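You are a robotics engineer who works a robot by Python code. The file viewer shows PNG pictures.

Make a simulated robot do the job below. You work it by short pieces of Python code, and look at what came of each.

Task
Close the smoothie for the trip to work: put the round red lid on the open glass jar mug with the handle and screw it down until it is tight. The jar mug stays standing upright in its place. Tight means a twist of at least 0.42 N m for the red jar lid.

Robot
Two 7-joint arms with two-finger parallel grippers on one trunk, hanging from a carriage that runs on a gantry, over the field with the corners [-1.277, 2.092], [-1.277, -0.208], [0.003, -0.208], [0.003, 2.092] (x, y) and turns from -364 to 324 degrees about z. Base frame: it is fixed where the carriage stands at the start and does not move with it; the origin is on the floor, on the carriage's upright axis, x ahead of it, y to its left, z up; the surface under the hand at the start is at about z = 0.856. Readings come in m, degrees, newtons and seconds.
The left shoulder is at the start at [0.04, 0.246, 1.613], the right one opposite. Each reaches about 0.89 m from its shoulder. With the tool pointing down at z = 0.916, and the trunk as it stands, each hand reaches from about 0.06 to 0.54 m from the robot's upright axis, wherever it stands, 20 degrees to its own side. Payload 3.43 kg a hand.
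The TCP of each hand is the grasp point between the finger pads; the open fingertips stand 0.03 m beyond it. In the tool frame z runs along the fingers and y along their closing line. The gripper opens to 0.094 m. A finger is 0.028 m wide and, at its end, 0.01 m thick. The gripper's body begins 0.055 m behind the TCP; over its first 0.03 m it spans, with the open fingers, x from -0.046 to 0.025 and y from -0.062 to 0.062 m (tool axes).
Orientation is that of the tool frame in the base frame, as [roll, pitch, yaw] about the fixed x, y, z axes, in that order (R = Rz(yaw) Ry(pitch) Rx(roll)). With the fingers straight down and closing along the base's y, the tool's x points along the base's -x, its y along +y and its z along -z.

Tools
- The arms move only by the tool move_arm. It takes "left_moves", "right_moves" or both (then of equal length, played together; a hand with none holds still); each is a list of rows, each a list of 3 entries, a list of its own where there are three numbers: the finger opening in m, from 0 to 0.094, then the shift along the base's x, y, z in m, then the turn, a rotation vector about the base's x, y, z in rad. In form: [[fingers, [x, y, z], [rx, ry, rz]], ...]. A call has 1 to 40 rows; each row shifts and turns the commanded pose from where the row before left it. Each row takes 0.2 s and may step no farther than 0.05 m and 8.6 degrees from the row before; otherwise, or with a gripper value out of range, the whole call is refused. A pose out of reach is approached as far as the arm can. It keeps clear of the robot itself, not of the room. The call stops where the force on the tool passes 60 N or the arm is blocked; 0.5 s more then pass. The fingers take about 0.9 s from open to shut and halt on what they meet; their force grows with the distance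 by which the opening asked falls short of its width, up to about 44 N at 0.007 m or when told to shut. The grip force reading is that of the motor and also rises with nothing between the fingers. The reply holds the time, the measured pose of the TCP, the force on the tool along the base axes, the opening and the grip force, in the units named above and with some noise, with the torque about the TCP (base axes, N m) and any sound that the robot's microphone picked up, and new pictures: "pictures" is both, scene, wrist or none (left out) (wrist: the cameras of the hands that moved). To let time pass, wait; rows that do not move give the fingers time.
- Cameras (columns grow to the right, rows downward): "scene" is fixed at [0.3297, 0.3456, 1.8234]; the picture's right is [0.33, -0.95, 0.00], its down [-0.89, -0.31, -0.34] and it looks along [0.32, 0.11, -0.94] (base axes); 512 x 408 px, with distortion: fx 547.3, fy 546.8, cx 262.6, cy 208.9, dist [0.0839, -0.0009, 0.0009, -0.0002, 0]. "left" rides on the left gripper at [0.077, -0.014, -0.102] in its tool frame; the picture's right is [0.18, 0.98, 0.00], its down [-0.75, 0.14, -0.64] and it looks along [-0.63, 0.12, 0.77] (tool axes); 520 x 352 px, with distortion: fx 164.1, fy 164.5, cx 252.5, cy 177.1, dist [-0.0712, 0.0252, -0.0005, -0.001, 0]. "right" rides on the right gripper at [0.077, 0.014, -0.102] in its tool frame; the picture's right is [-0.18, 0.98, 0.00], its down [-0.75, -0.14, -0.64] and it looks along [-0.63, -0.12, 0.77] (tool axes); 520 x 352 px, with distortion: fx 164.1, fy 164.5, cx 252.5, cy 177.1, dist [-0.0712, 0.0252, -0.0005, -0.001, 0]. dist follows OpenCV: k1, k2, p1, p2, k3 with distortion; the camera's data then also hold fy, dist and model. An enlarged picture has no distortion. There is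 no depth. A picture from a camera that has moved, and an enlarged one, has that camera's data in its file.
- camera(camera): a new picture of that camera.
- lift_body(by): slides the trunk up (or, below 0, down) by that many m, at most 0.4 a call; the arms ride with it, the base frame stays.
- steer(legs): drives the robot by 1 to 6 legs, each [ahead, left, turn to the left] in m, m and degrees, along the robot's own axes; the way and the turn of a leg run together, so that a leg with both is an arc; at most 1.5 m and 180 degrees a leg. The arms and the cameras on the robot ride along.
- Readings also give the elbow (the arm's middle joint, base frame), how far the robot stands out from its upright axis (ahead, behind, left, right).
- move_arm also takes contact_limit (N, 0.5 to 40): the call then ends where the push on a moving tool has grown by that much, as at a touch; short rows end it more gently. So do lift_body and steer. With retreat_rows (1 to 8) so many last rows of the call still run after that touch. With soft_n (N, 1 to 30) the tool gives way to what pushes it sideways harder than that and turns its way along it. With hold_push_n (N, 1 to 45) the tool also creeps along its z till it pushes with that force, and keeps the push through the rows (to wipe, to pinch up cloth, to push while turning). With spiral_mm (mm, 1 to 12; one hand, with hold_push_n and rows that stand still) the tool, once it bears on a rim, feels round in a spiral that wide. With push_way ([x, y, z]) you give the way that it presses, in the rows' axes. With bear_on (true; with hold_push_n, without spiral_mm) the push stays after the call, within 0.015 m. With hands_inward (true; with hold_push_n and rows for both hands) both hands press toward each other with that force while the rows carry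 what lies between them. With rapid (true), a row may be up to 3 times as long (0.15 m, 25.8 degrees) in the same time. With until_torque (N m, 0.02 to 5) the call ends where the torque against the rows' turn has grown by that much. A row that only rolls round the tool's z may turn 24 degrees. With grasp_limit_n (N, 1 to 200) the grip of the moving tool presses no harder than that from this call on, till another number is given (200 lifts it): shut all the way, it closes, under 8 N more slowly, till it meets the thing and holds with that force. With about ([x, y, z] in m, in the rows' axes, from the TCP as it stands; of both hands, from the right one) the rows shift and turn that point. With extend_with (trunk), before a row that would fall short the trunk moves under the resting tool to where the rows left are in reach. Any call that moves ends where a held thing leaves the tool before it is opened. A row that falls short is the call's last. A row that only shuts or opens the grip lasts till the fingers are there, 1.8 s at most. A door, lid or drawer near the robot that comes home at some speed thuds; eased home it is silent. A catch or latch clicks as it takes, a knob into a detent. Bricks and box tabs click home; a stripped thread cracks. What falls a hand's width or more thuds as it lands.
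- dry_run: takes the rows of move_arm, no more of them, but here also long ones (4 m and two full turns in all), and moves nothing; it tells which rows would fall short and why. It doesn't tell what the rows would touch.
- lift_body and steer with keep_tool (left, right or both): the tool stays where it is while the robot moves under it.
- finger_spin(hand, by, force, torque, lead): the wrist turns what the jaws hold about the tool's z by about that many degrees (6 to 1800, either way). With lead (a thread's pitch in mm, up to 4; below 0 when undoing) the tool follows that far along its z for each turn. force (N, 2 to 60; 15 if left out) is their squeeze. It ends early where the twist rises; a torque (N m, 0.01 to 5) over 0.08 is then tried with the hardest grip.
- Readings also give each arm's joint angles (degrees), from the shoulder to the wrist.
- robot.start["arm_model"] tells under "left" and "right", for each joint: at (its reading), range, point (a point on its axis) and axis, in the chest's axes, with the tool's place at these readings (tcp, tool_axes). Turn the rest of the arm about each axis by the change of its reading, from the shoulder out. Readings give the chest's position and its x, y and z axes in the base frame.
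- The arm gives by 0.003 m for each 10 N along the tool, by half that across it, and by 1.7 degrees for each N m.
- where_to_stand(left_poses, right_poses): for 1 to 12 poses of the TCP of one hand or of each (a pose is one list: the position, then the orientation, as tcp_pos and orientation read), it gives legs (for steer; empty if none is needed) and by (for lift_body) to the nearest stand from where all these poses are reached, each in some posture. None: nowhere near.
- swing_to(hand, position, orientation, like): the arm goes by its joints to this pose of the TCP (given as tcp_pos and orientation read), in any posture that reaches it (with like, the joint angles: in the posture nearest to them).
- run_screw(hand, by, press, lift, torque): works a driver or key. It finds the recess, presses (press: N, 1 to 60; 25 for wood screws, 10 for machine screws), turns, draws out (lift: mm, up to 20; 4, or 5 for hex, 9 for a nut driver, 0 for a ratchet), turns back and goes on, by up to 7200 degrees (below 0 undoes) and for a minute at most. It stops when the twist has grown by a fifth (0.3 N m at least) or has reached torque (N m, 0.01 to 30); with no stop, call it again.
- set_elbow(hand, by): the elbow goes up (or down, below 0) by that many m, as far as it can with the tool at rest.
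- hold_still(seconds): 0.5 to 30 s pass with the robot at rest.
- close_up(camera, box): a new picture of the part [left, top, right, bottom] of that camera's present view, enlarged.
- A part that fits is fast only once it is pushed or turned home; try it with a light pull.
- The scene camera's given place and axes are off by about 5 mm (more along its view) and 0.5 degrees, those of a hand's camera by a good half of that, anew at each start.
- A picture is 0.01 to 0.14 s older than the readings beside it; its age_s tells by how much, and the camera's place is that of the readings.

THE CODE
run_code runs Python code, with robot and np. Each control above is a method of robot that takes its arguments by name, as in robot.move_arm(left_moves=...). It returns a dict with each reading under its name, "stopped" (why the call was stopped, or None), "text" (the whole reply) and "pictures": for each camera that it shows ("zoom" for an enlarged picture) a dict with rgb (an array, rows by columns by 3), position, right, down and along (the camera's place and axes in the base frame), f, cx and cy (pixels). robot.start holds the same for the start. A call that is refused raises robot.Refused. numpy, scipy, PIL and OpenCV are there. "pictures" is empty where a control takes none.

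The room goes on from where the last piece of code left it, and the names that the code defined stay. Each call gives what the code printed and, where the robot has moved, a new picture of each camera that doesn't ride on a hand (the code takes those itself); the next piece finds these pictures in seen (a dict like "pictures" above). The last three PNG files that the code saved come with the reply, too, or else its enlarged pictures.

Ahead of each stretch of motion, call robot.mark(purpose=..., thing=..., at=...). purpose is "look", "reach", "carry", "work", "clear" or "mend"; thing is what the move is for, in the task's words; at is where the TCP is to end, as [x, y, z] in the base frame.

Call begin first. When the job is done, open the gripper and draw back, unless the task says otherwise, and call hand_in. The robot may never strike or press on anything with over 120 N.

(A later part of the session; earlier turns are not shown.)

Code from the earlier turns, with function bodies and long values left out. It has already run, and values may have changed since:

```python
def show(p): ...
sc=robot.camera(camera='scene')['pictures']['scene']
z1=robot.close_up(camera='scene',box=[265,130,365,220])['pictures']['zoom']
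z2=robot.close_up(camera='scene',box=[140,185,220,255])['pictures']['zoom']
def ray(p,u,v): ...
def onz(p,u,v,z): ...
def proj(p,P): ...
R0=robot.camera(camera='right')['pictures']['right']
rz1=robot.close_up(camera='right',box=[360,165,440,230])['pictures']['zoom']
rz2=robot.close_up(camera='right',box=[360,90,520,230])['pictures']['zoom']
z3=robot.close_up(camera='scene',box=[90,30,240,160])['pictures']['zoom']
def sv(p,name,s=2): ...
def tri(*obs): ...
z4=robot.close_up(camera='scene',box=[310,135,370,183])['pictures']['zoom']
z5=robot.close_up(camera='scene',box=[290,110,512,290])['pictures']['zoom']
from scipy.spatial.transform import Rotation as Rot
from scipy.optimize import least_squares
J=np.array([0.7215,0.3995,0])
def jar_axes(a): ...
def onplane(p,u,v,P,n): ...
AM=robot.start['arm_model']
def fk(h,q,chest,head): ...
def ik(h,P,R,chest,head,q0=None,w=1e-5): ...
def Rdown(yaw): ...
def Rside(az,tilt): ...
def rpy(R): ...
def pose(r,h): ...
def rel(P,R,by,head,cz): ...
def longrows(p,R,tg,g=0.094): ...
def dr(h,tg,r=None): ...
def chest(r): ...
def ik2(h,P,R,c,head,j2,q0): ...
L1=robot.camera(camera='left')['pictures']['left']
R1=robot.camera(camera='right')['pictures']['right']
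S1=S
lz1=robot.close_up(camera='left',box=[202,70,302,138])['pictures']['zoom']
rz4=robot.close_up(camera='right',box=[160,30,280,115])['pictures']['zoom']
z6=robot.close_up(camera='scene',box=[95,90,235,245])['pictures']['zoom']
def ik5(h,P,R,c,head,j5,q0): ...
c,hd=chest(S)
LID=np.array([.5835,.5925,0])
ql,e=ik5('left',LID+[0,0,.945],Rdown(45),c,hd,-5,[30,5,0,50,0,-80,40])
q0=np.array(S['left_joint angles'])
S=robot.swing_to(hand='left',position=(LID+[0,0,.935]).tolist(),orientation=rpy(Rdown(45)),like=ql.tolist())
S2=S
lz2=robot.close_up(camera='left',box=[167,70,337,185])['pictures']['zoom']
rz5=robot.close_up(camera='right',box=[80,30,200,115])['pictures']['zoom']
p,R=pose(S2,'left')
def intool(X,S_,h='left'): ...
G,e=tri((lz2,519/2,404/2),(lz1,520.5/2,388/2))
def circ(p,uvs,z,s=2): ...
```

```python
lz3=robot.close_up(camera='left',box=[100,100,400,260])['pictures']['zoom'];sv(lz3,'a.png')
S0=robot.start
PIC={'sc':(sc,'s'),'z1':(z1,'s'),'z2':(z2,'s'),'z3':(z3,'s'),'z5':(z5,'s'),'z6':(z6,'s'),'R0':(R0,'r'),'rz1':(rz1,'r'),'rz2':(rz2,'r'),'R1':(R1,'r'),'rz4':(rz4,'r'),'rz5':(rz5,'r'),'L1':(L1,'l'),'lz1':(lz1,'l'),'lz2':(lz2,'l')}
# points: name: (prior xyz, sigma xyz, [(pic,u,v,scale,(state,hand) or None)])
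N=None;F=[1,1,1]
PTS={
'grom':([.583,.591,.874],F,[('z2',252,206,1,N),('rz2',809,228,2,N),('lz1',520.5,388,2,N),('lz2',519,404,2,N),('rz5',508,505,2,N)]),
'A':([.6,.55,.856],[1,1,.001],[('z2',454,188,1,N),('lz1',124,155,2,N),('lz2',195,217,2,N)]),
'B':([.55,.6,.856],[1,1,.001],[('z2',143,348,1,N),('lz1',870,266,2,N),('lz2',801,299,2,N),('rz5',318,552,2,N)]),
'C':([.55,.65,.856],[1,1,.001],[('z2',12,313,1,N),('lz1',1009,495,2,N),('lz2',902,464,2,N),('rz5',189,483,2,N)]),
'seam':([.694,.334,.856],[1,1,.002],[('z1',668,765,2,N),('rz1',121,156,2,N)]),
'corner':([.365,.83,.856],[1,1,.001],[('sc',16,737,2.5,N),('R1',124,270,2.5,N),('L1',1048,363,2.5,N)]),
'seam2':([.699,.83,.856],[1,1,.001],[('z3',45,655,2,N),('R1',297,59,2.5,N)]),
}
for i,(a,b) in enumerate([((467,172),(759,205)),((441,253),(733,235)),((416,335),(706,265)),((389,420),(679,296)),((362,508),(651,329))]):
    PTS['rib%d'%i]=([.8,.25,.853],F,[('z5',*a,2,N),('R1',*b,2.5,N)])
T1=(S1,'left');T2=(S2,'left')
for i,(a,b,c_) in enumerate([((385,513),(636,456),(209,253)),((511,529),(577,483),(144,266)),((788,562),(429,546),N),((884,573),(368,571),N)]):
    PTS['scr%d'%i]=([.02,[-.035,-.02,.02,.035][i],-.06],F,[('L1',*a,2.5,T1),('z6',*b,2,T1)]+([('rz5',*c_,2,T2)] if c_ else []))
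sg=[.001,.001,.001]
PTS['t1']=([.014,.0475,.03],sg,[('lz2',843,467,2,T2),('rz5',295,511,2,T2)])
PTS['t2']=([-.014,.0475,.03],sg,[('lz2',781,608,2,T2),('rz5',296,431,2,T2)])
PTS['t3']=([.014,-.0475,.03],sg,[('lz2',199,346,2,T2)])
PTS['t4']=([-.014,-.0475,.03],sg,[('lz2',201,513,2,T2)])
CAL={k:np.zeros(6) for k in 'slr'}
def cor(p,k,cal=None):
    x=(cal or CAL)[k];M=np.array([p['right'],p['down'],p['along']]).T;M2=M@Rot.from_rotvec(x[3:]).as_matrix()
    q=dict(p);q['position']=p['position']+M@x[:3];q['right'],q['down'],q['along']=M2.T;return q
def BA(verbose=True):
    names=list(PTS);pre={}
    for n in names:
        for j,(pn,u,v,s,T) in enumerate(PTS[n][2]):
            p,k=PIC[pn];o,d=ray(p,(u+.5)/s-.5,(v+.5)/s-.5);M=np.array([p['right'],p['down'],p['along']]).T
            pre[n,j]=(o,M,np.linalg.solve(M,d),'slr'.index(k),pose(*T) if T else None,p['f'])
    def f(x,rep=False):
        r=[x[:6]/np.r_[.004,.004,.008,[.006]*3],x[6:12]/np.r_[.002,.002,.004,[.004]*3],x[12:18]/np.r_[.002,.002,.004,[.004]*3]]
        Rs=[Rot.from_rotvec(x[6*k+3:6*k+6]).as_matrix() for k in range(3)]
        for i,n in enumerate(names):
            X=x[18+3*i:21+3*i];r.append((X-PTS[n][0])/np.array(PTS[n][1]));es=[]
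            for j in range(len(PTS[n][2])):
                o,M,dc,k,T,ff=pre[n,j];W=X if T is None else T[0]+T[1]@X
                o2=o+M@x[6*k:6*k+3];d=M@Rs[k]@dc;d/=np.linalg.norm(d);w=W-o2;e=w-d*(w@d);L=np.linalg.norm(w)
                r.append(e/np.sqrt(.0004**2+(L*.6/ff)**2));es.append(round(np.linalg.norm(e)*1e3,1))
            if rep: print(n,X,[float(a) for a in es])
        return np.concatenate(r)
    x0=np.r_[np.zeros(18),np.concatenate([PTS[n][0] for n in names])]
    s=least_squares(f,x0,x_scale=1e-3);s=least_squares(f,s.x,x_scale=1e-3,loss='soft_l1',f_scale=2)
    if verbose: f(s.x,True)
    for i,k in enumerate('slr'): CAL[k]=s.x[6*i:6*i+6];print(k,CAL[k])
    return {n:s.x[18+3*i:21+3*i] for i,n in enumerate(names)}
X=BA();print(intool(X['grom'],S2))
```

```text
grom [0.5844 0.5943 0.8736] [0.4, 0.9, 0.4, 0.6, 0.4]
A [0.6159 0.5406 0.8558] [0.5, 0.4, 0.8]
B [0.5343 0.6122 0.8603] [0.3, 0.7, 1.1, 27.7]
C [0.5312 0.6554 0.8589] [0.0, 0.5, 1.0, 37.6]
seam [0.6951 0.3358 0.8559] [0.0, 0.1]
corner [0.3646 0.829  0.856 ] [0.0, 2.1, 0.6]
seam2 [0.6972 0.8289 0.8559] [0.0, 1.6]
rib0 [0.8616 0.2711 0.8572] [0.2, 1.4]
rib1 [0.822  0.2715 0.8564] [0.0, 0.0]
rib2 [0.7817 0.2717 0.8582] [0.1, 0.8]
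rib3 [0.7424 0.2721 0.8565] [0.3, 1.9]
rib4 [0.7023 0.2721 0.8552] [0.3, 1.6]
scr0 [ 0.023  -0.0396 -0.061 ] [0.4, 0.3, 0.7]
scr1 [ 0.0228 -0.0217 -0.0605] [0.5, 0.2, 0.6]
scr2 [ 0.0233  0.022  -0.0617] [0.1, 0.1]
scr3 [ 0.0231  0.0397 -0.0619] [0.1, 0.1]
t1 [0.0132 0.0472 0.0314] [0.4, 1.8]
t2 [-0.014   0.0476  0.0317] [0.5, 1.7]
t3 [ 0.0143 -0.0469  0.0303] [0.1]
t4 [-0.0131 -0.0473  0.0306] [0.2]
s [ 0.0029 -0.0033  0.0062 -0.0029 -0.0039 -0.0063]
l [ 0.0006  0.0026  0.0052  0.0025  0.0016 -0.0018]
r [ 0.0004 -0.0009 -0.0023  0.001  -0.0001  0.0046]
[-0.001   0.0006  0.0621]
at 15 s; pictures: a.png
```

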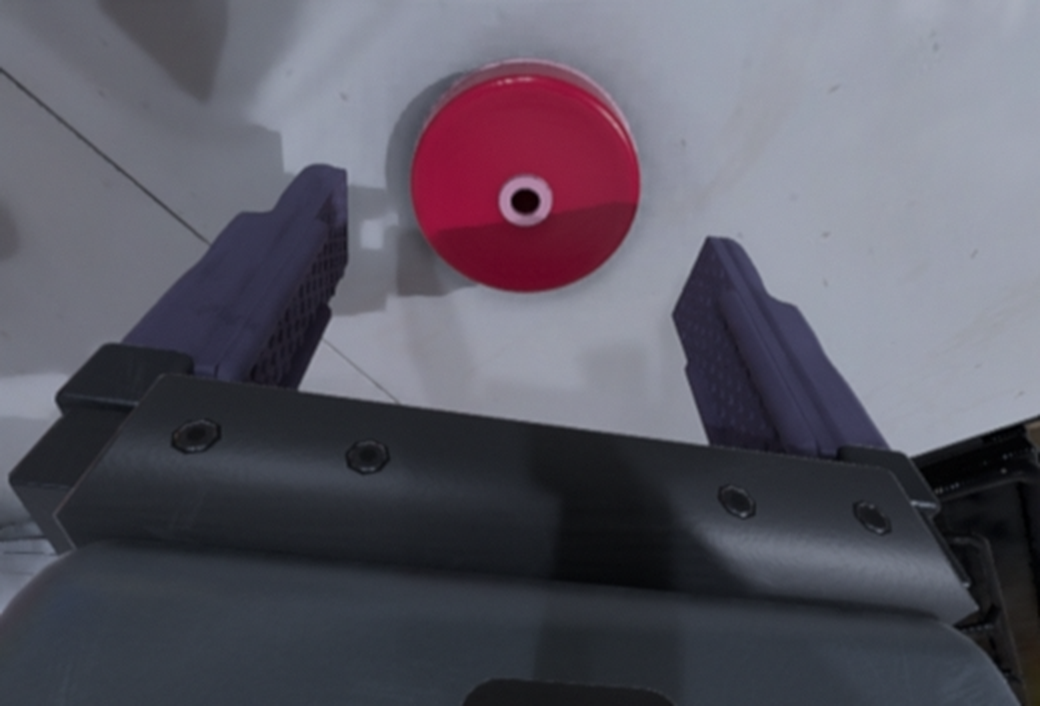

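```python
PTS['B'][2].pop();PTS['C'][2].pop()
for i,a in enumerate([(397,574),(484,565),(729,538),(839,523)]): PTS['scr%d'%i][2].append(('R1',*a,2.5,(S1,'right')))
X=BA();print(intool(X['grom'],S2))
for z in (.869,.872):
    print(z,circ(cor(lz2,'l'),[(314,372),(724,372),(519,567),(519,180)],z),circ(cor(lz1,'l'),[(268,358),(774,358),(521,623),(521,93)],z),circ(cor(rz5,'r'),[(417,525),(490,612),(612,490),(497,409)],z))
rimS=[(445,128),(545,152),(610,215),(634,290),(600,390),(470,452),(330,398),(279,290),(330,175)]
rimR=[(425,59),(500,85),(541,160),(510,263),(440,322),(365,338),(290,305),(255,215),(310,100)]
for z in (.980,.983,.986,.989):
    print(z,circ(cor(z1,'s'),rimS,z),circ(cor(rz4,'r'),rimR,z))
print(dr('left',[([.584,.594,.887],Rdown(45))],S))
```

```text
grom [0.5841 0.5934 0.8764] [0.2, 0.3, 0.4, 0.6, 0.3]
A [0.6165 0.5404 0.856 ] [0.3, 0.2, 0.6]
B [0.5351 0.6133 0.8559] [0.1, 0.4, 0.4]
C [0.5319 0.6564 0.856 ] [0.1, 0.3, 0.3]
seam [0.6951 0.3357 0.8575] [0.1, 0.2]
corner [0.3645 0.8289 0.8561] [0.0, 2.5, 0.4]
seam2 [0.6973 0.829  0.8561] [0.0, 1.2]
rib0 [0.8629 0.2708 0.8564] [0.2, 1.5]
rib1 [0.8232 0.2713 0.8557] [0.0, 0.1]
rib2 [0.7827 0.2714 0.8576] [0.1, 0.6]
rib3 [0.7432 0.2718 0.8562] [0.2, 1.5]
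rib4 [0.7028 0.2718 0.8554] [0.2, 1.1]
scr0 [ 0.0233 -0.0392 -0.0627] [0.1, 0.2, 0.2, 0.1]
scr1 [ 0.0234 -0.0215 -0.0626] [0.1, 0.1, 0.1, 0.1]
scr2 [ 0.0233  0.0218 -0.0627] [0.1, 0.3, 0.2]
scr3 [ 0.0229  0.0396 -0.0624] [0.2, 0.2, 0.1]
t1 [0.0133 0.0471 0.0301] [0.1, 0.2]
t2 [-0.0137  0.0475  0.0304] [0.0, 0.3]
t3 [ 0.0139 -0.0473  0.03  ] [0.0]
t4 [-0.0136 -0.0476  0.0303] [0.1]
s [ 0.0024 -0.004   0.0052 -0.0031 -0.0031 -0.0072]
l [ 0.0006  0.0035  0.0049  0.0045 -0.0002 -0.0038]
r [ 0.0021 -0.0003 -0.0052 -0.0002 -0.0037  0.0044]
[-0.0003  0.0001  0.0593]
0.869 (array([0.5853, 0.5951]), np.float64(0.0743), np.float64(0.0)) (array([0.5852, 0.5952]), np.float64(0.0739), np.float64(0.0001)) (array([0.5839, 0.6006]), np.float64(0.0734), np.float64(0.0001))
0.872 (array([0.5845, 0.5939]), np.float64(0.073), np.float64(0.0)) (array([0.5847, 0.5945]), np.float64(0.073), np.float64(0.0001)) (array([0.5842, 0.5969]), np.float64(0.0728), np.float64(0.0001))
0.98 (array([0.7256, 0.4008]), np.float64(0.0655), np.float64(0.0001)) (array([0.7253, 0.4082]), np.float64(0.0669), np.float64(0.0003))
0.983 (array([0.7242, 0.4006]), np.float64(0.0652), np.float64(0.0001)) (array([0.7241, 0.4051]), np.float64(0.0661), np.float64(0.0003))
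0.986 (array([0.7228, 0.4004]), np.float64(0.065), np.float64(0.0001)) (array([0.7228, 0.4021]), np.float64(0.0653), np.float64(0.0003))
0.989 (array([0.7214, 0.4002]), np.float64(0.0648), np.float64(0.0001)) (array([0.7215, 0.3991]), np.float64(0.0644), np.float64(0.0003))
every row is in reach
at 15 s; pictures: scene
```

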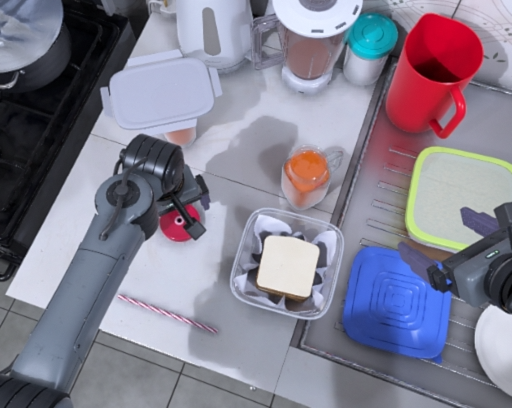

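```python
def rows_to(S_,h,P,R=None,g=.094,n=None,g0=None,ease=True):
    p,r=pose(S_,h);d=np.array(P)-p;w=np.zeros(3) if R is None else Rot.from_matrix(R@r.T).as_rotvec()
    if n is None: n=int(max(2,np.ceil(np.linalg.norm(d)/.025),np.ceil(np.degrees(np.linalg.norm(w))/5.5)))
    t=np.linspace(0,1,n+1);s=(3*t**2-2*t**3) if ease else t
    return [[float(g if g0 is None else g0+(g-g0)*t[i+1]),(d*k).tolist(),(w*k).tolist()] for i,k in enumerate(np.diff(s))]
LID=np.array([.5841,.5934,0]);J=np.array([.7221,.4003,0]);RIM=.9877
robot.mark(purpose='reach',thing='round red lid',at=(LID+[0,0,.8885]).tolist())
rows=rows_to(S,'left',LID+[0,0,.8885],Rdown(45),g=.088,n=5)+[[0,[0,0,0],[0,0,0]]]
S=robot.move_arm(left_moves=rows);print(S['text']);S3=S
lz4=robot.close_up(camera='left',box=[167,80,337,195])['pictures']['zoom']
rz6=robot.close_up(camera='right',box=[90,50,180,115])['pictures']['zoom']
sv(lz4,'a.png');sv(rz6,'b.png')
```

```text
t: 17.2
left_tcp_pos: [0.5836, 0.594, 0.8905]
left_orientation: [-179.9, -0.1, -134.4]
left_force: [1.2, 0.2, 4.2]
left_moment: [-0.04, 0.08, -0.06]
left_grip_width: 0.0731
left_gripper_force: 43.9
left_joint angles: [30.9, 4.6, 6.1, 38.8, -2.8, -69.9, 44.2]
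left_elbow: [0.2532, 0.5717, 1.2333]
right_tcp_pos: [0.6208, 0.1812, 1.0994]
right_orientation: [-179.8, -45.1, 48.6]
right_force: [-0.2, 0.2, 0.8]
right_moment: [0.04, -0.04, -0.01]
right_grip_width: 0.0941
right_gripper_force: 0.1
right_joint angles: [37.1, 23.5, -36.2, 73.9, -52.2, -22.9, -141.4]
right_elbow: [0.2289, -0.0657, 1.2679]
left joints allow a turn about the tool's z of: [270.0, -180.0]
trunk travel left (down, up): [-0.66, 0.121]
robot x, y, heading: [-0.0001, 0.3085, -3.5]
stands out: [0.692, 0.094, 0.368, 0.446]
chest position: [-0.0008, 0.3121, 1.5068]
chest axes: [[0.9981, -0.0616, 0.0004], [0.0616, 0.9981, 0.0002], [-0.0004, -0.0002, 1.0]]
at 17 s; pictures: scene, a.png, b.png
```

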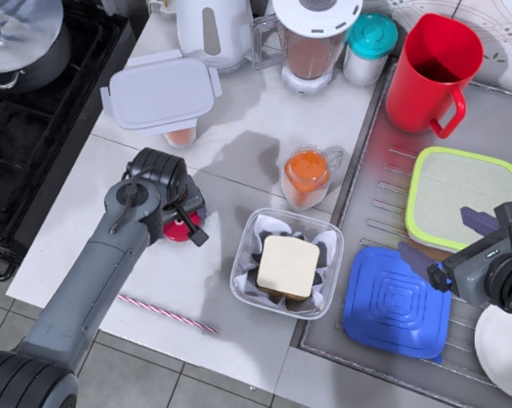

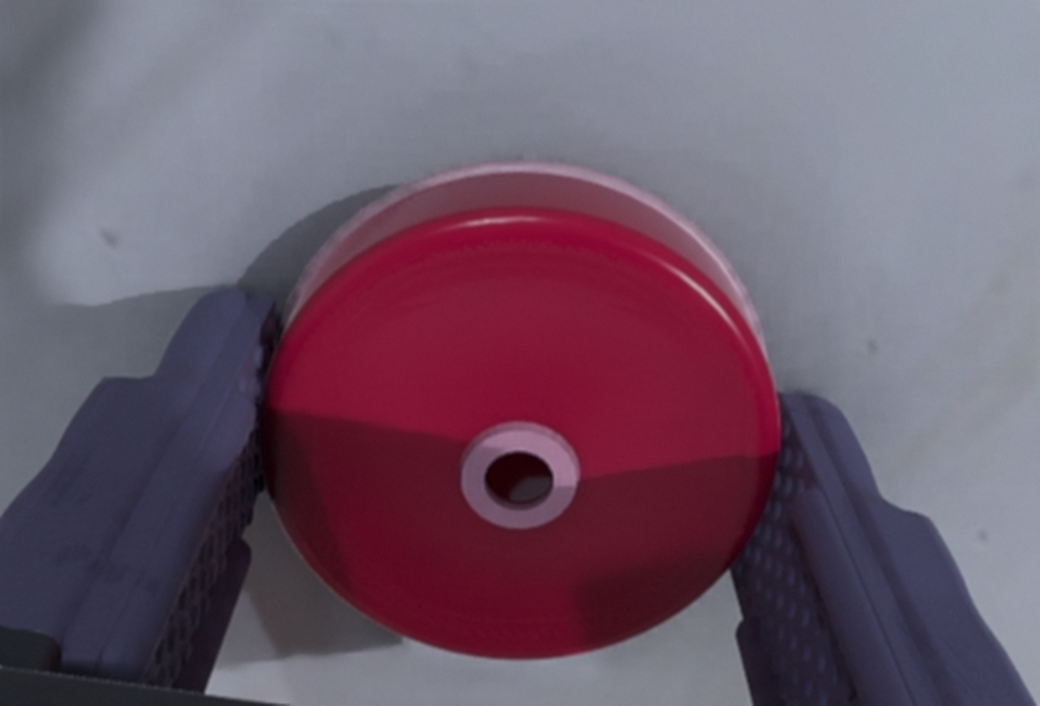

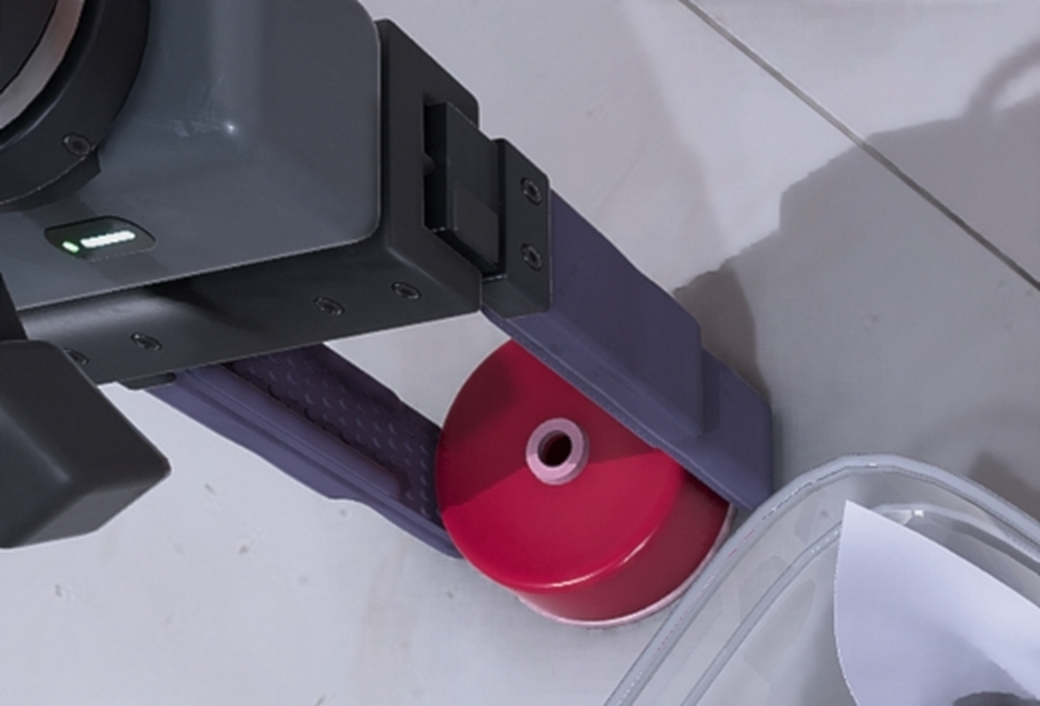

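```python
G,e=tri((cor(lz4,'l'),519/2-.25,480/2-.25),(cor(rz6,'r'),555/2-.25,450/2-.25));print(G,e,intool(G,S3))
# handle from corrected views
r4=cor(rz4,'r');s4=cor(z4,'s')
print('handle inner top corner',tri((r4,728/2,306/2),(s4,525/2,380/2)))
for az in (-39,-41,-43):
    er,et=jar_axes(az);out=[]
    for nm,pic,(u,v),off in [('R in',r4,(742,360),-.006),('R out',r4,(785,345),-.006),('R top in',r4,(680,299),-.006),('R bot in',r4,(700,427),.006),('R face',r4,(645,375),0),('R top',r4,(660,235),.006),('S in',s4,(520,410),-.006),('S out',s4,(562,405),-.006),('S top far',s4,(330,325),.006),('S top near',s4,(370,443),-.006)]:
        Xh=onplane(pic,u/2,v/2,J+et*off,et);out.append((nm,round(float((Xh-J)@er),4),round(float(Xh[2]),4)))
    print(az,out)
s1=cor(z1,'s')
for a,b in [((310,252),(400,208)),((255,415),(330,522)),((480,550),(590,490))]:
    d=onz(s1,b[0]/2,b[1]/2,.946)-onz(s1,a[0]/2,a[1]/2,.946);print('edge',np.degrees(np.arctan2(d[1],d[0])))
for a,b in [((260,360),(410,278)),((315,476),(430,410))]:
    d=onz(s4,b[0]/2,b[1]/2,.95)-onz(s4,a[0]/2,a[1]/2,.95);print('handle',np.degrees(np.arctan2(d[1],d[0])))
er,et=jar_axes(-41)
PH=J+er*0.068+[0,0,0.927]-et*0.015
up=np.array([0,0,.29])
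PL1=np.array([.63,.53,1.045]);PR1=np.array([.675,.243,1.04])
print(dr('left',[(LID+[0,0,.96],Rdown(55)),(PL1,Rdown(95)),(PL1+up,Rdown(95)),(J+[0,0,1.04]+up,Rdown(140)),(J+[0,0,1.0]+up,Rdown(140)),(J+[0,0,1.0]+up,Rdown(0)),(J+[0,0,1.0]+up,Rdown(-170))],S))
print(dr('right',[(PR1,Rside(49,35)),(PR1+up,Rside(49,35)),(PH-Rside(49,30)[:,2]*.05+up,Rside(49,30)),(PH+up,Rside(49,30))],S))
c,hd=chest(S)
for j5 in (-55,-45,-35,-25):
    print(j5,[ik5('right',P,R,c,hd,j5,[50,5,-45,40,j5,-10,-145])[0].round() for P,R in [(PR1,Rside(49,35)),(PR1+up,Rside(49,35)),(PH+up,Rside(49,30))]])
```

```text
[0.5839 0.5946 0.8761] [0.0002, 0.0002] [-0.0007  0.0002  0.0144]
handle inner top corner (array([0.7679, 0.3531, 0.9444]), [0.0008, 0.0008])
-39 [('R in', 0.065, 0.923), ('R out', 0.0766, 0.9242), ('R top in', 0.0537, 0.9474), ('R bot in', 0.0483, 0.8872), ('R face', 0.0388, 0.9195), ('R top', 0.0522, 0.9536), ('S in', 0.0682, 0.9321), ('S out', 0.0745, 0.9263), ('S top far', 0.0498, 0.9514), ('S top near', 0.0471, 0.9478)]
-41 [('R in', 0.0653, 0.9259), ('R out', 0.0768, 0.9275), ('R top in', 0.0542, 0.9496), ('R bot in', 0.0483, 0.8895), ('R face', 0.0391, 0.9211), ('R top', 0.0522, 0.9556), ('S in', 0.0657, 0.9394), ('S out', 0.0717, 0.9343), ('S top far', 0.0478, 0.9563), ('S top near', 0.0456, 0.9528)]
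-43 [('R in', 0.0657, 0.9287), ('R out', 0.0772, 0.9308), ('R top in', 0.0546, 0.9517), ('R bot in', 0.0483, 0.8917), ('R face', 0.0393, 0.9228), ('R top', 0.0523, 0.9575), ('S in', 0.0635, 0.9461), ('S out', 0.0692, 0.9417), ('S top far', 0.046, 0.9609), ('S top near', 0.0442, 0.9574)]
edge -42.53088988264796
edge -128.32439875018267
edge -40.588219070441134
handle -40.09525956666834
handle -39.0378685218715
left hand would fall short: row 3, 4 (row 3: joint 6 at its end (1 is at the shoulder); short by 0.135 m and 0.0 degrees; another posture of the arm reaches the last pose; with extend_with the robot looks for a place from which the rows are in reach)
every row is in reach
-55 [array([  39.,    6.,  -28.,   44.,  -40.,  -12., -169.]), array([  65.,   26.,  -52.,   79.,  -55.,  -14., -113.]), array([  62.,   -7.,  -25.,   27.,  -40.,  -16., -165.])]
-45 [array([  39.,    6.,  -28.,   44.,  -40.,  -12., -169.]), array([  71.,   29.,  -63.,   81.,  -49.,   -9., -107.]), array([  62.,   -6.,  -30.,   27.,  -40.,  -14., -162.])]
-35 [array([  44.,   11.,  -46.,   46.,  -35.,   -4., -154.]), array([  77.,   31.,  -72.,   82.,  -44.,   -5., -102.]), array([  67.,   -1.,  -58.,   31.,  -35.,    1., -136.])]
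-25 [array([  50.,   16.,  -68.,   49.,  -25.,    4., -135.]), array([  77.,   31.,  -73.,   82.,  -43.,   -5., -101.]), array([  73.,    2.,  -82.,   36.,  -25.,    9., -114.])]
at 17 s; pictures: scene
```

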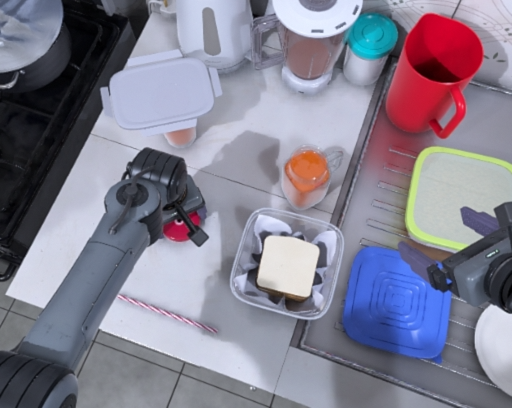

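```python
er,et=jar_axes(-40.5);AZ=49.5
PH=J+er*0.070+[0,0,0.927]-et*0.015
def lean(a,az=-13): return Rot.from_rotvec(-np.radians(a)*jar_axes(az)[1]).as_matrix()
def bez(Ps,s):
    Ps=[np.array(p,float) for p in Ps]
    while len(Ps)>1: Ps=[a+(b-a)*s for a,b in zip(Ps,Ps[1:])]
    return Ps[0]
sm=lambda t:3*t*t-2*t**3
pl,Rl=pose(S,'left');n=20
tg=[(bez([pl,pl+[0,0,.15],[.63,.53,1.08],[.714,.411,1.062]],sm(t)),lean(18*sm(t)**2)@Rdown(45.6+94.4*sm(t))) for t in np.linspace(0,1,n+1)[1:]]
rl=longrows(pl,Rl,tg,g=0.0)
rr=rows_to(S,'right',PR1,Rside(AZ,35),g=.026,n=n)
up=np.array([0,0,.275])
print(max(np.linalg.norm(r[1]) for r in rl),max(np.degrees(np.linalg.norm(r[2])) for r in rl),tg[-1][1][:,2])
el=longrows(*tg[-1],[(tg[-1][0]+up,tg[-1][1]),(J+[0,0,1.04]+up,Rdown(140)),(J+[0,0,1.04]+up,Rdown(140)),(J+[0,0,1.005]+up,Rdown(140)),(J+[0,0,1.005]+up,Rdown(0)),(J+[0,0,1.005]+up,Rdown(-170))],g=0.0)
e_r=longrows(PR1,Rside(AZ,35),[(PR1+up,Rside(AZ,35)),(PH-Rside(AZ,30)[:,2]*.05+up,Rside(AZ,30))]+[(PH+up,Rside(AZ,30))]*4,g=.026)
print(robot.dry_run(left_moves=rl+el,right_moves=rr+e_r)['text'])
```

```text
0.022208907680173584 7.2028656290786435 [ 0.3011 -0.0695 -0.9511]
every row is in reach
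at 17 s; pictures: scene
```

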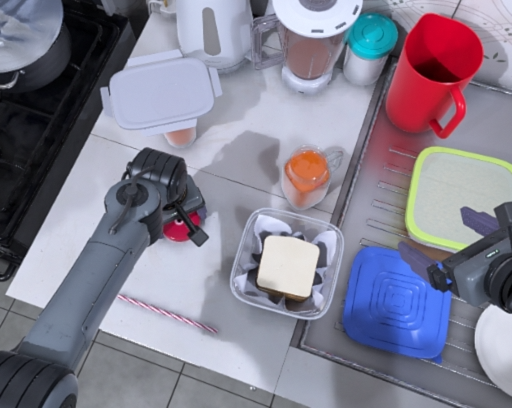

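```python
robot.mark(purpose='carry',thing='round red lid',at=[.714,.411,1.062])
S=robot.move_arm(left_moves=rl,right_moves=rr);print(S['text'])
if S['stopped'] is None and S['left_grip_width']>.065:
    S=robot.lift_body(by=-0.275,keep_tool='both');print(S['text'])
S4=S
L4=robot.camera(camera='left')['pictures']['left'];R4=robot.camera(camera='right')['pictures']['right']
sv(L4,'l.png',2.5);sv(R4,'r.png',2.5)
```

```text
t: 21.5
left_tcp_pos: [0.7128, 0.4109, 1.0583]
left_orientation: [-171.6, -16.1, -41.4]
left_force: [-0.2, 0.0, 0.0]
left_moment: [0.0, -0.01, 0.01]
left_grip_width: 0.0731
left_gripper_force: 43.6
left_joint angles: [48.3, -16.0, 10.7, 37.3, 35.5, -61.4, 110.4]
left_elbow: [0.3128, 0.4525, 1.3108]
right_tcp_pos: [0.6752, 0.2399, 1.04]
right_orientation: [179.8, -54.5, 50.0]
right_force: [0.3, 0.8, 0.1]
right_moment: [0.0, 0.03, 0.0]
right_grip_width: 0.0265
right_gripper_force: 0.1
right_joint angles: [43.7, 11.0, -45.0, 45.3, -36.0, -4.2, -155.3]
right_elbow: [0.2694, 0.0053, 1.278]
left joints allow a turn about the tool's z of: [360.0, -160.0]
right joints allow a turn about the tool's z of: [200.0, -100.0]
trunk travel left (down, up): [-0.66, 0.121]
robot x, y, heading: [-0.0001, 0.3085, -3.5]
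stands out: [0.763, 0.094, 0.317, 0.371]
chest position: [-0.0011, 0.3119, 1.5066]
chest axes: [[0.9981, -0.0616, 0.0], [0.0616, 0.9981, 0.0], [0.0, 0.0, 1.0]]
t: 26.2
left_tcp_pos: [0.7148, 0.4107, 1.059]
left_orientation: [-171.5, -16.1, -41.5]
left_force: [-0.2, 0.0, -0.4]
left_moment: [0.0, -0.03, 0.02]
left_grip_width: 0.0731
left_gripper_force: 44.2
left_joint angles: [62.1, -5.0, -22.1, 57.1, 58.5, -107.2, 106.1]
left_elbow: [0.3604, 0.4937, 1.0988]
right_tcp_pos: [0.6732, 0.2427, 1.0406]
right_orientation: [179.7, -54.6, 49.8]
right_force: [-0.5, -0.4, -0.2]
right_moment: [0.01, -0.01, 0.0]
right_grip_width: 0.0265
right_gripper_force: 0.1
right_joint angles: [55.8, 17.9, -33.7, 76.6, -63.6, -24.3, -124.6]
right_elbow: [0.3041, -0.0403, 1.073]
trunk travel left (down, up): [-0.385, 0.396]
robot x, y, heading: [-0.0001, 0.3085, -3.5]
stands out: [0.763, 0.094, 0.308, 0.414]
chest position: [0.0003, 0.3114, 1.2324]
chest axes: [[0.9981, -0.0616, 0.0], [0.0616, 0.9981, 0.0], [0.0, 0.0, 1.0]]
at 26 s; pictures: scene, l.png, r.png
```

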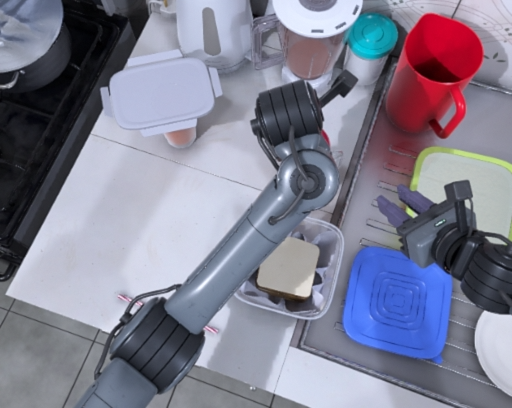

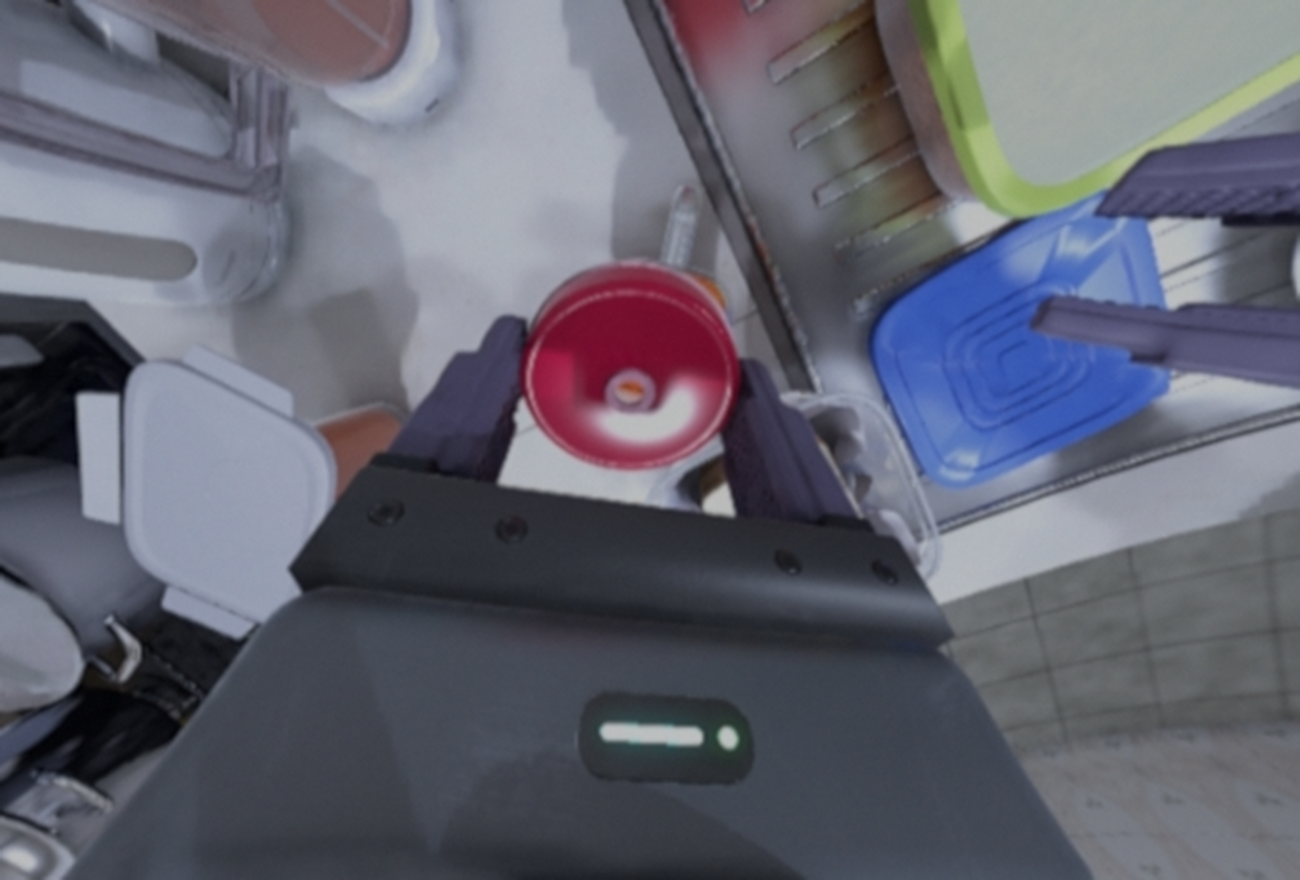

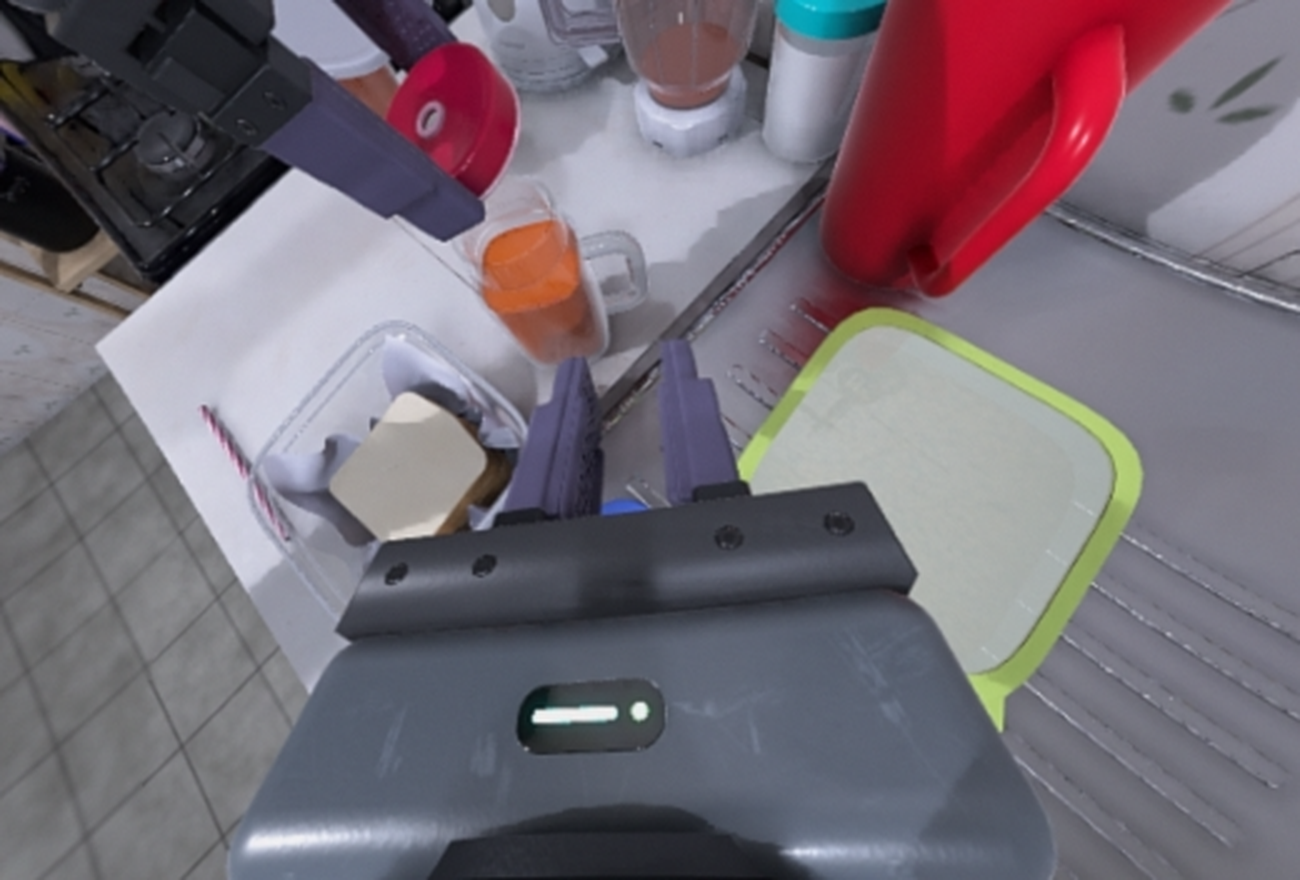

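```python
r4c=cor(R4,'r');l4c=cor(L4,'l');s5=cor(z5,'s');r1c=cor(R1,'r');scc=cor(sc,'s')
print('tab',tri((s5,1008/2,684/2),(r4c,1003/2.5,730/2.5)))
for z in (.92,.93,.94):
    print(z,'S',[onz(s5,u/2,v/2,z)[:2] for u,v in [(590,215),(555,360),(537,490),(550,545)]],'\n    R',[onz(r4c,u/2.5,v/2.5,z)[:2] for u,v in [(840,325),(790,390),(740,458)]],'\n    L',[onz(l4c,u/2.5,v/2.5,z)[:2] for u,v in [(935,10),(960,110)]])
print('box',[((onz(s5,u/2,v/2,.939)-J)@er).round(4) for u,v in [(215,522),(245,550),(259,590)]])
p,R=pose(S4,'right')
for uv in [(665,341),(690,345),(697,378),(711,380),(735,482),(672,500)]:
    print(uv,intool(onplane(r4c,uv[0]/2.5,uv[1]/2.5,p+R[:,0]*.013,R[:,0]),S4,'right'))
Rh=Rside(AZ,30)
for t in [(-.046,.045,-.055),(-.046,.045,-.085),(-.046,.042,-.105),(-.046,-.045,-.085)]: print(t,PH+Rh@t)
z7=robot.close_up(camera='scene',box=[370,170,512,320])['pictures']['zoom'];sv(z7,'a.png')
rz7=robot.close_up(camera='right',box=[160,60,290,150])['pictures']['zoom'];sv(rz7,'b.png')
lz5=robot.close_up(camera='left',box=[225,60,325,128])['pictures']['zoom'];sv(lz5,'c.png')
```

```text
tab (array([0.6956, 0.0285, 0.9162]), [0.003, 0.003])
0.92 S [array([0.8261, 0.2246]), array([0.7613, 0.2223]), array([0.7071, 0.2155]), array([0.6874, 0.2054])] 
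    R [array([0.8265, 0.2228]), array([0.7711, 0.2195]), array([0.7178, 0.2149])] 
    L [array([0.7873, 0.2232]), array([0.744 , 0.2211])]
0.93 S [array([0.8207, 0.2259]), array([0.7565, 0.2237]), array([0.703, 0.217]), array([0.6835, 0.2069])] 
    R [array([0.8198, 0.2219]), array([0.7667, 0.2187]), array([0.7155, 0.2144])] 
    L [array([0.7855, 0.2294]), array([0.7439, 0.2275])]
0.94 S [array([0.8152, 0.2272]), array([0.7518, 0.225 ]), array([0.6988, 0.2184]), array([0.6796, 0.2085])] 
    R [array([0.8132, 0.221 ]), array([0.7623, 0.2179]), array([0.7132, 0.2138])] 
    L [array([0.7837, 0.2357]), array([0.7438, 0.2338])]
box [np.float64(-0.0099), np.float64(-0.0061), np.float64(-0.01)]
(665, 341) [0.013  0.0177 0.0303]
(690, 345) [0.013  0.0261 0.0242]
(697, 378) [0.013  0.0258 0.0022]
(711, 380) [ 0.013   0.0298 -0.0001]
(735, 482) [ 0.013   0.0289 -0.0427]
(672, 500) [ 0.013   0.0145 -0.0456]
(-0.046, 0.045, -0.055) [0.7539 0.2605 0.9147]
(-0.046, 0.045, -0.085) [0.7371 0.2407 0.9297]
(-0.046, 0.042, -0.105) [0.7235 0.2295 0.9397]
(-0.046, -0.045, -0.085) [0.6686 0.2992 0.9297]
at 26 s; pictures: a.png, b.png, c.png
```

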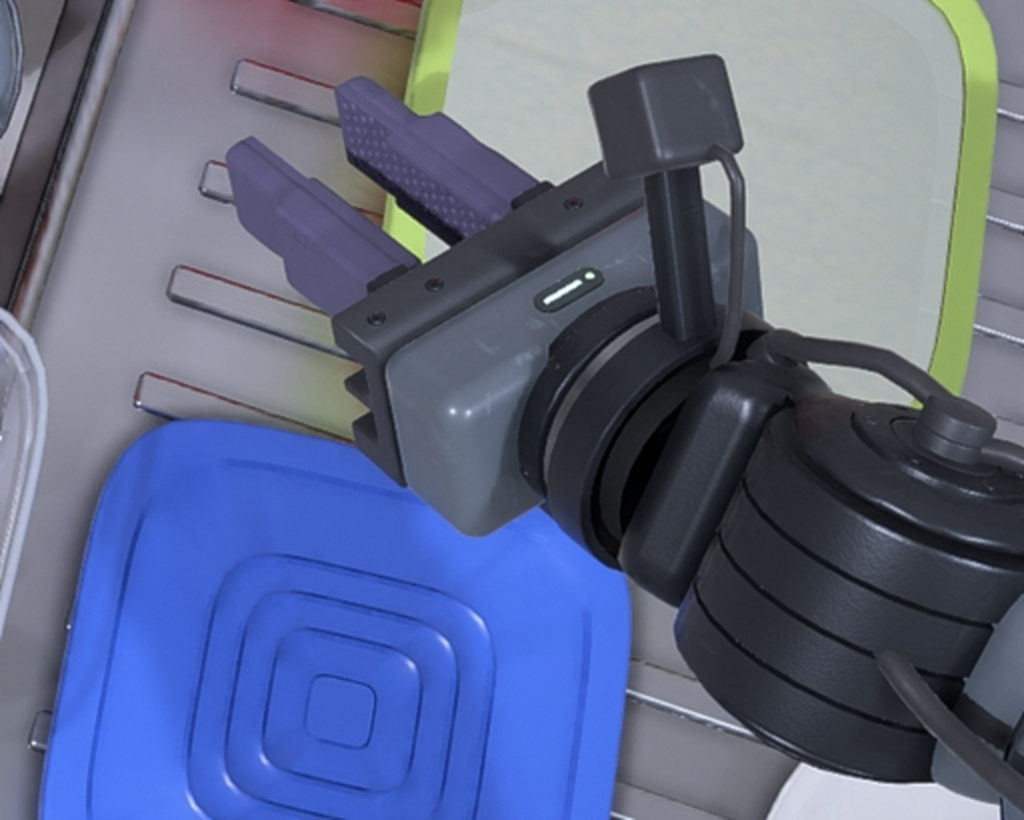

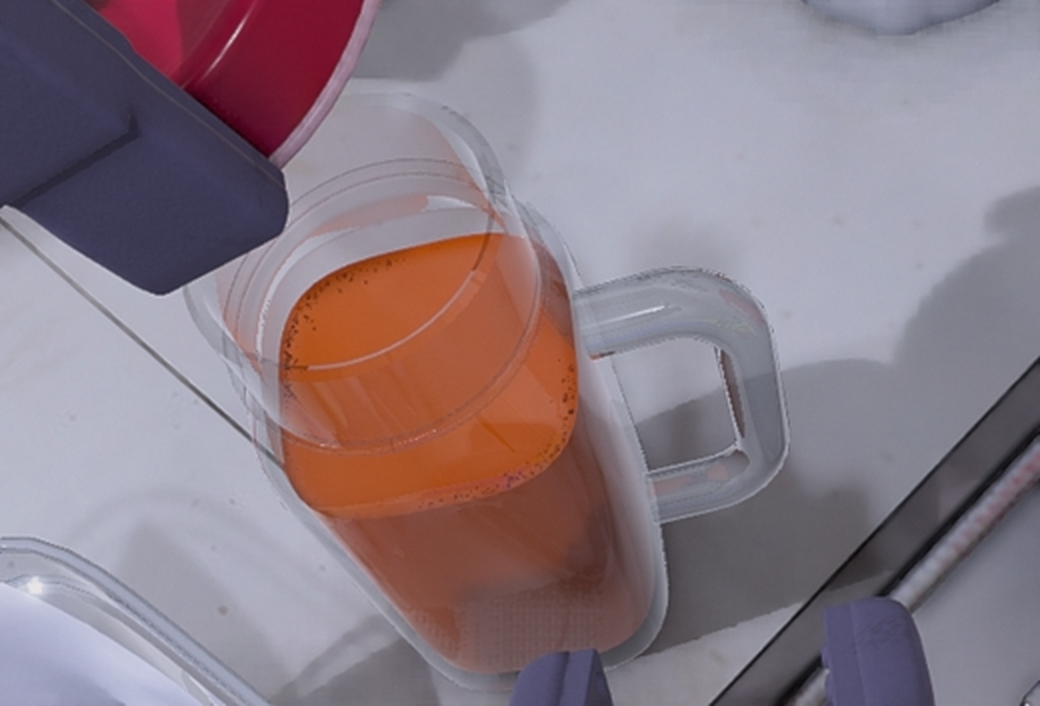

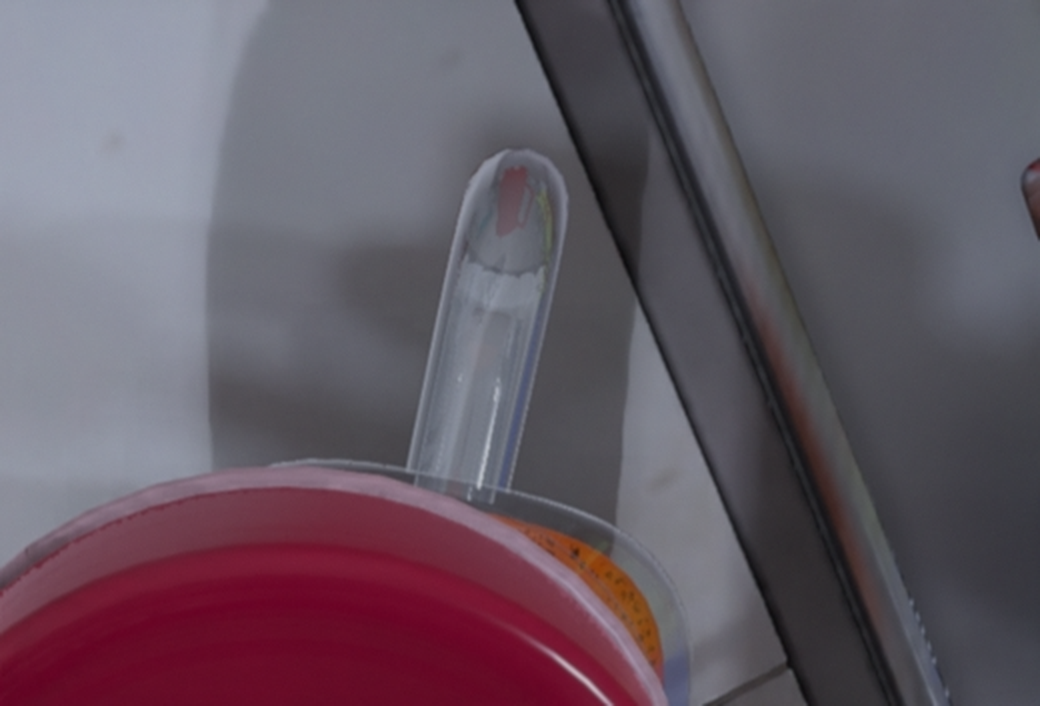

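```python
l5=cor(lz5,'l');r7=cor(rz7,'r')
for uv in [(410,465),(513,485),(462,215),(565,225),(518,150)]:
    Xh=onz(l5,uv[0]/2,uv[1]/2,.948)-J;print(round(Xh@er,4),round(Xh@et,4))
for nm,uv in dict(inn=(727,400),out=(784,385),topin=(665,341),botin=(690,461)).items():
    Xh=onplane(r7,uv[0]/2,uv[1]/2,J,et);print(nm,round((Xh-J)@er,4),round(Xh[2],4))
PH=J+er*0.0705+[0,0,0.9275]-et*0.013
pr,Rr=pose(S,'right');n=11;Pp=PH-Rh[:,2]*.028
wv=Rot.from_matrix(Rh@Rr.T).as_rotvec()
tg=[(bez([pr,Pp-Rh[:,2]*.035+[0,0,.012],Pp],sm(t)),Rot.from_rotvec(wv*sm(t)).as_matrix()@Rr) for t in np.linspace(0,1,n+1)[1:]]
rr=longrows(pr,Rr,tg,g=.023)
rl=rows_to(S,'left',J+[0,0,1.04],Rdown(145),g=0.0,n=n)
t=robot.dry_run(left_moves=rl,right_moves=rr)['text'];print(t)
if t=='every row is in reach':
    robot.mark(purpose='reach',thing='handle of the glass jar mug',at=PH.tolist())
    S=robot.move_arm(left_moves=rl,right_moves=rr);print(S['text']);S5=S
    L5=robot.camera(camera='left')['pictures']['left'];R5=robot.camera(camera='right')['pictures']['right']
    sv(L5,'l.png',2.5);sv(R5,'r.png',2.5)
```

```text
0.0334 0.0059
0.0338 -0.0076
0.0617 0.0062
0.0631 -0.0063
0.0696 0.0013
inn 0.0637 0.9184
out 0.0776 0.9198
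topin 0.0535 0.9418
botin 0.0508 0.8978
every row is in reach
t: 29.0
left_tcp_pos: [0.7211, 0.4004, 1.0393]
left_orientation: [180.0, 0.1, -35.0]
left_force: [-0.2, 0.1, 0.1]
left_moment: [0.01, 0.0, 0.0]
left_grip_width: 0.0731
left_gripper_force: 44.4
left_joint angles: [79.0, -12.1, -9.6, 19.7, 38.6, -101.7, 124.1]
left_elbow: [0.377, 0.4585, 1.2058]
right_tcp_pos: [0.7521, 0.3278, 0.942]
right_orientation: [179.8, -60.0, 49.9]
right_force: [0.2, -0.3, -0.3]
right_moment: [-0.05, 0.03, 0.01]
right_grip_width: 0.0233
right_gripper_force: 0.1
right_joint angles: [61.1, 1.1, -43.8, 38.3, -40.3, -8.3, -147.0]
right_elbow: [0.3351, 0.0584, 1.0885]
left joints allow a turn about the tool's z of: [150.0, -50.0]
right joints allow a turn about the tool's z of: [170.0, -110.0]
trunk travel left (down, up): [-0.385, 0.396]
robot x, y, heading: [-0.0001, 0.3085, -3.5]
stands out: [0.815, 0.094, 0.314, 0.318]
chest position: [0.0002, 0.3114, 1.2324]
chest axes: [[0.9981, -0.0616, -0.0001], [0.0616, 0.9981, 0.0], [0.0001, 0.0, 1.0]]
at 29 s; pictures: scene, l.png, r.png
```

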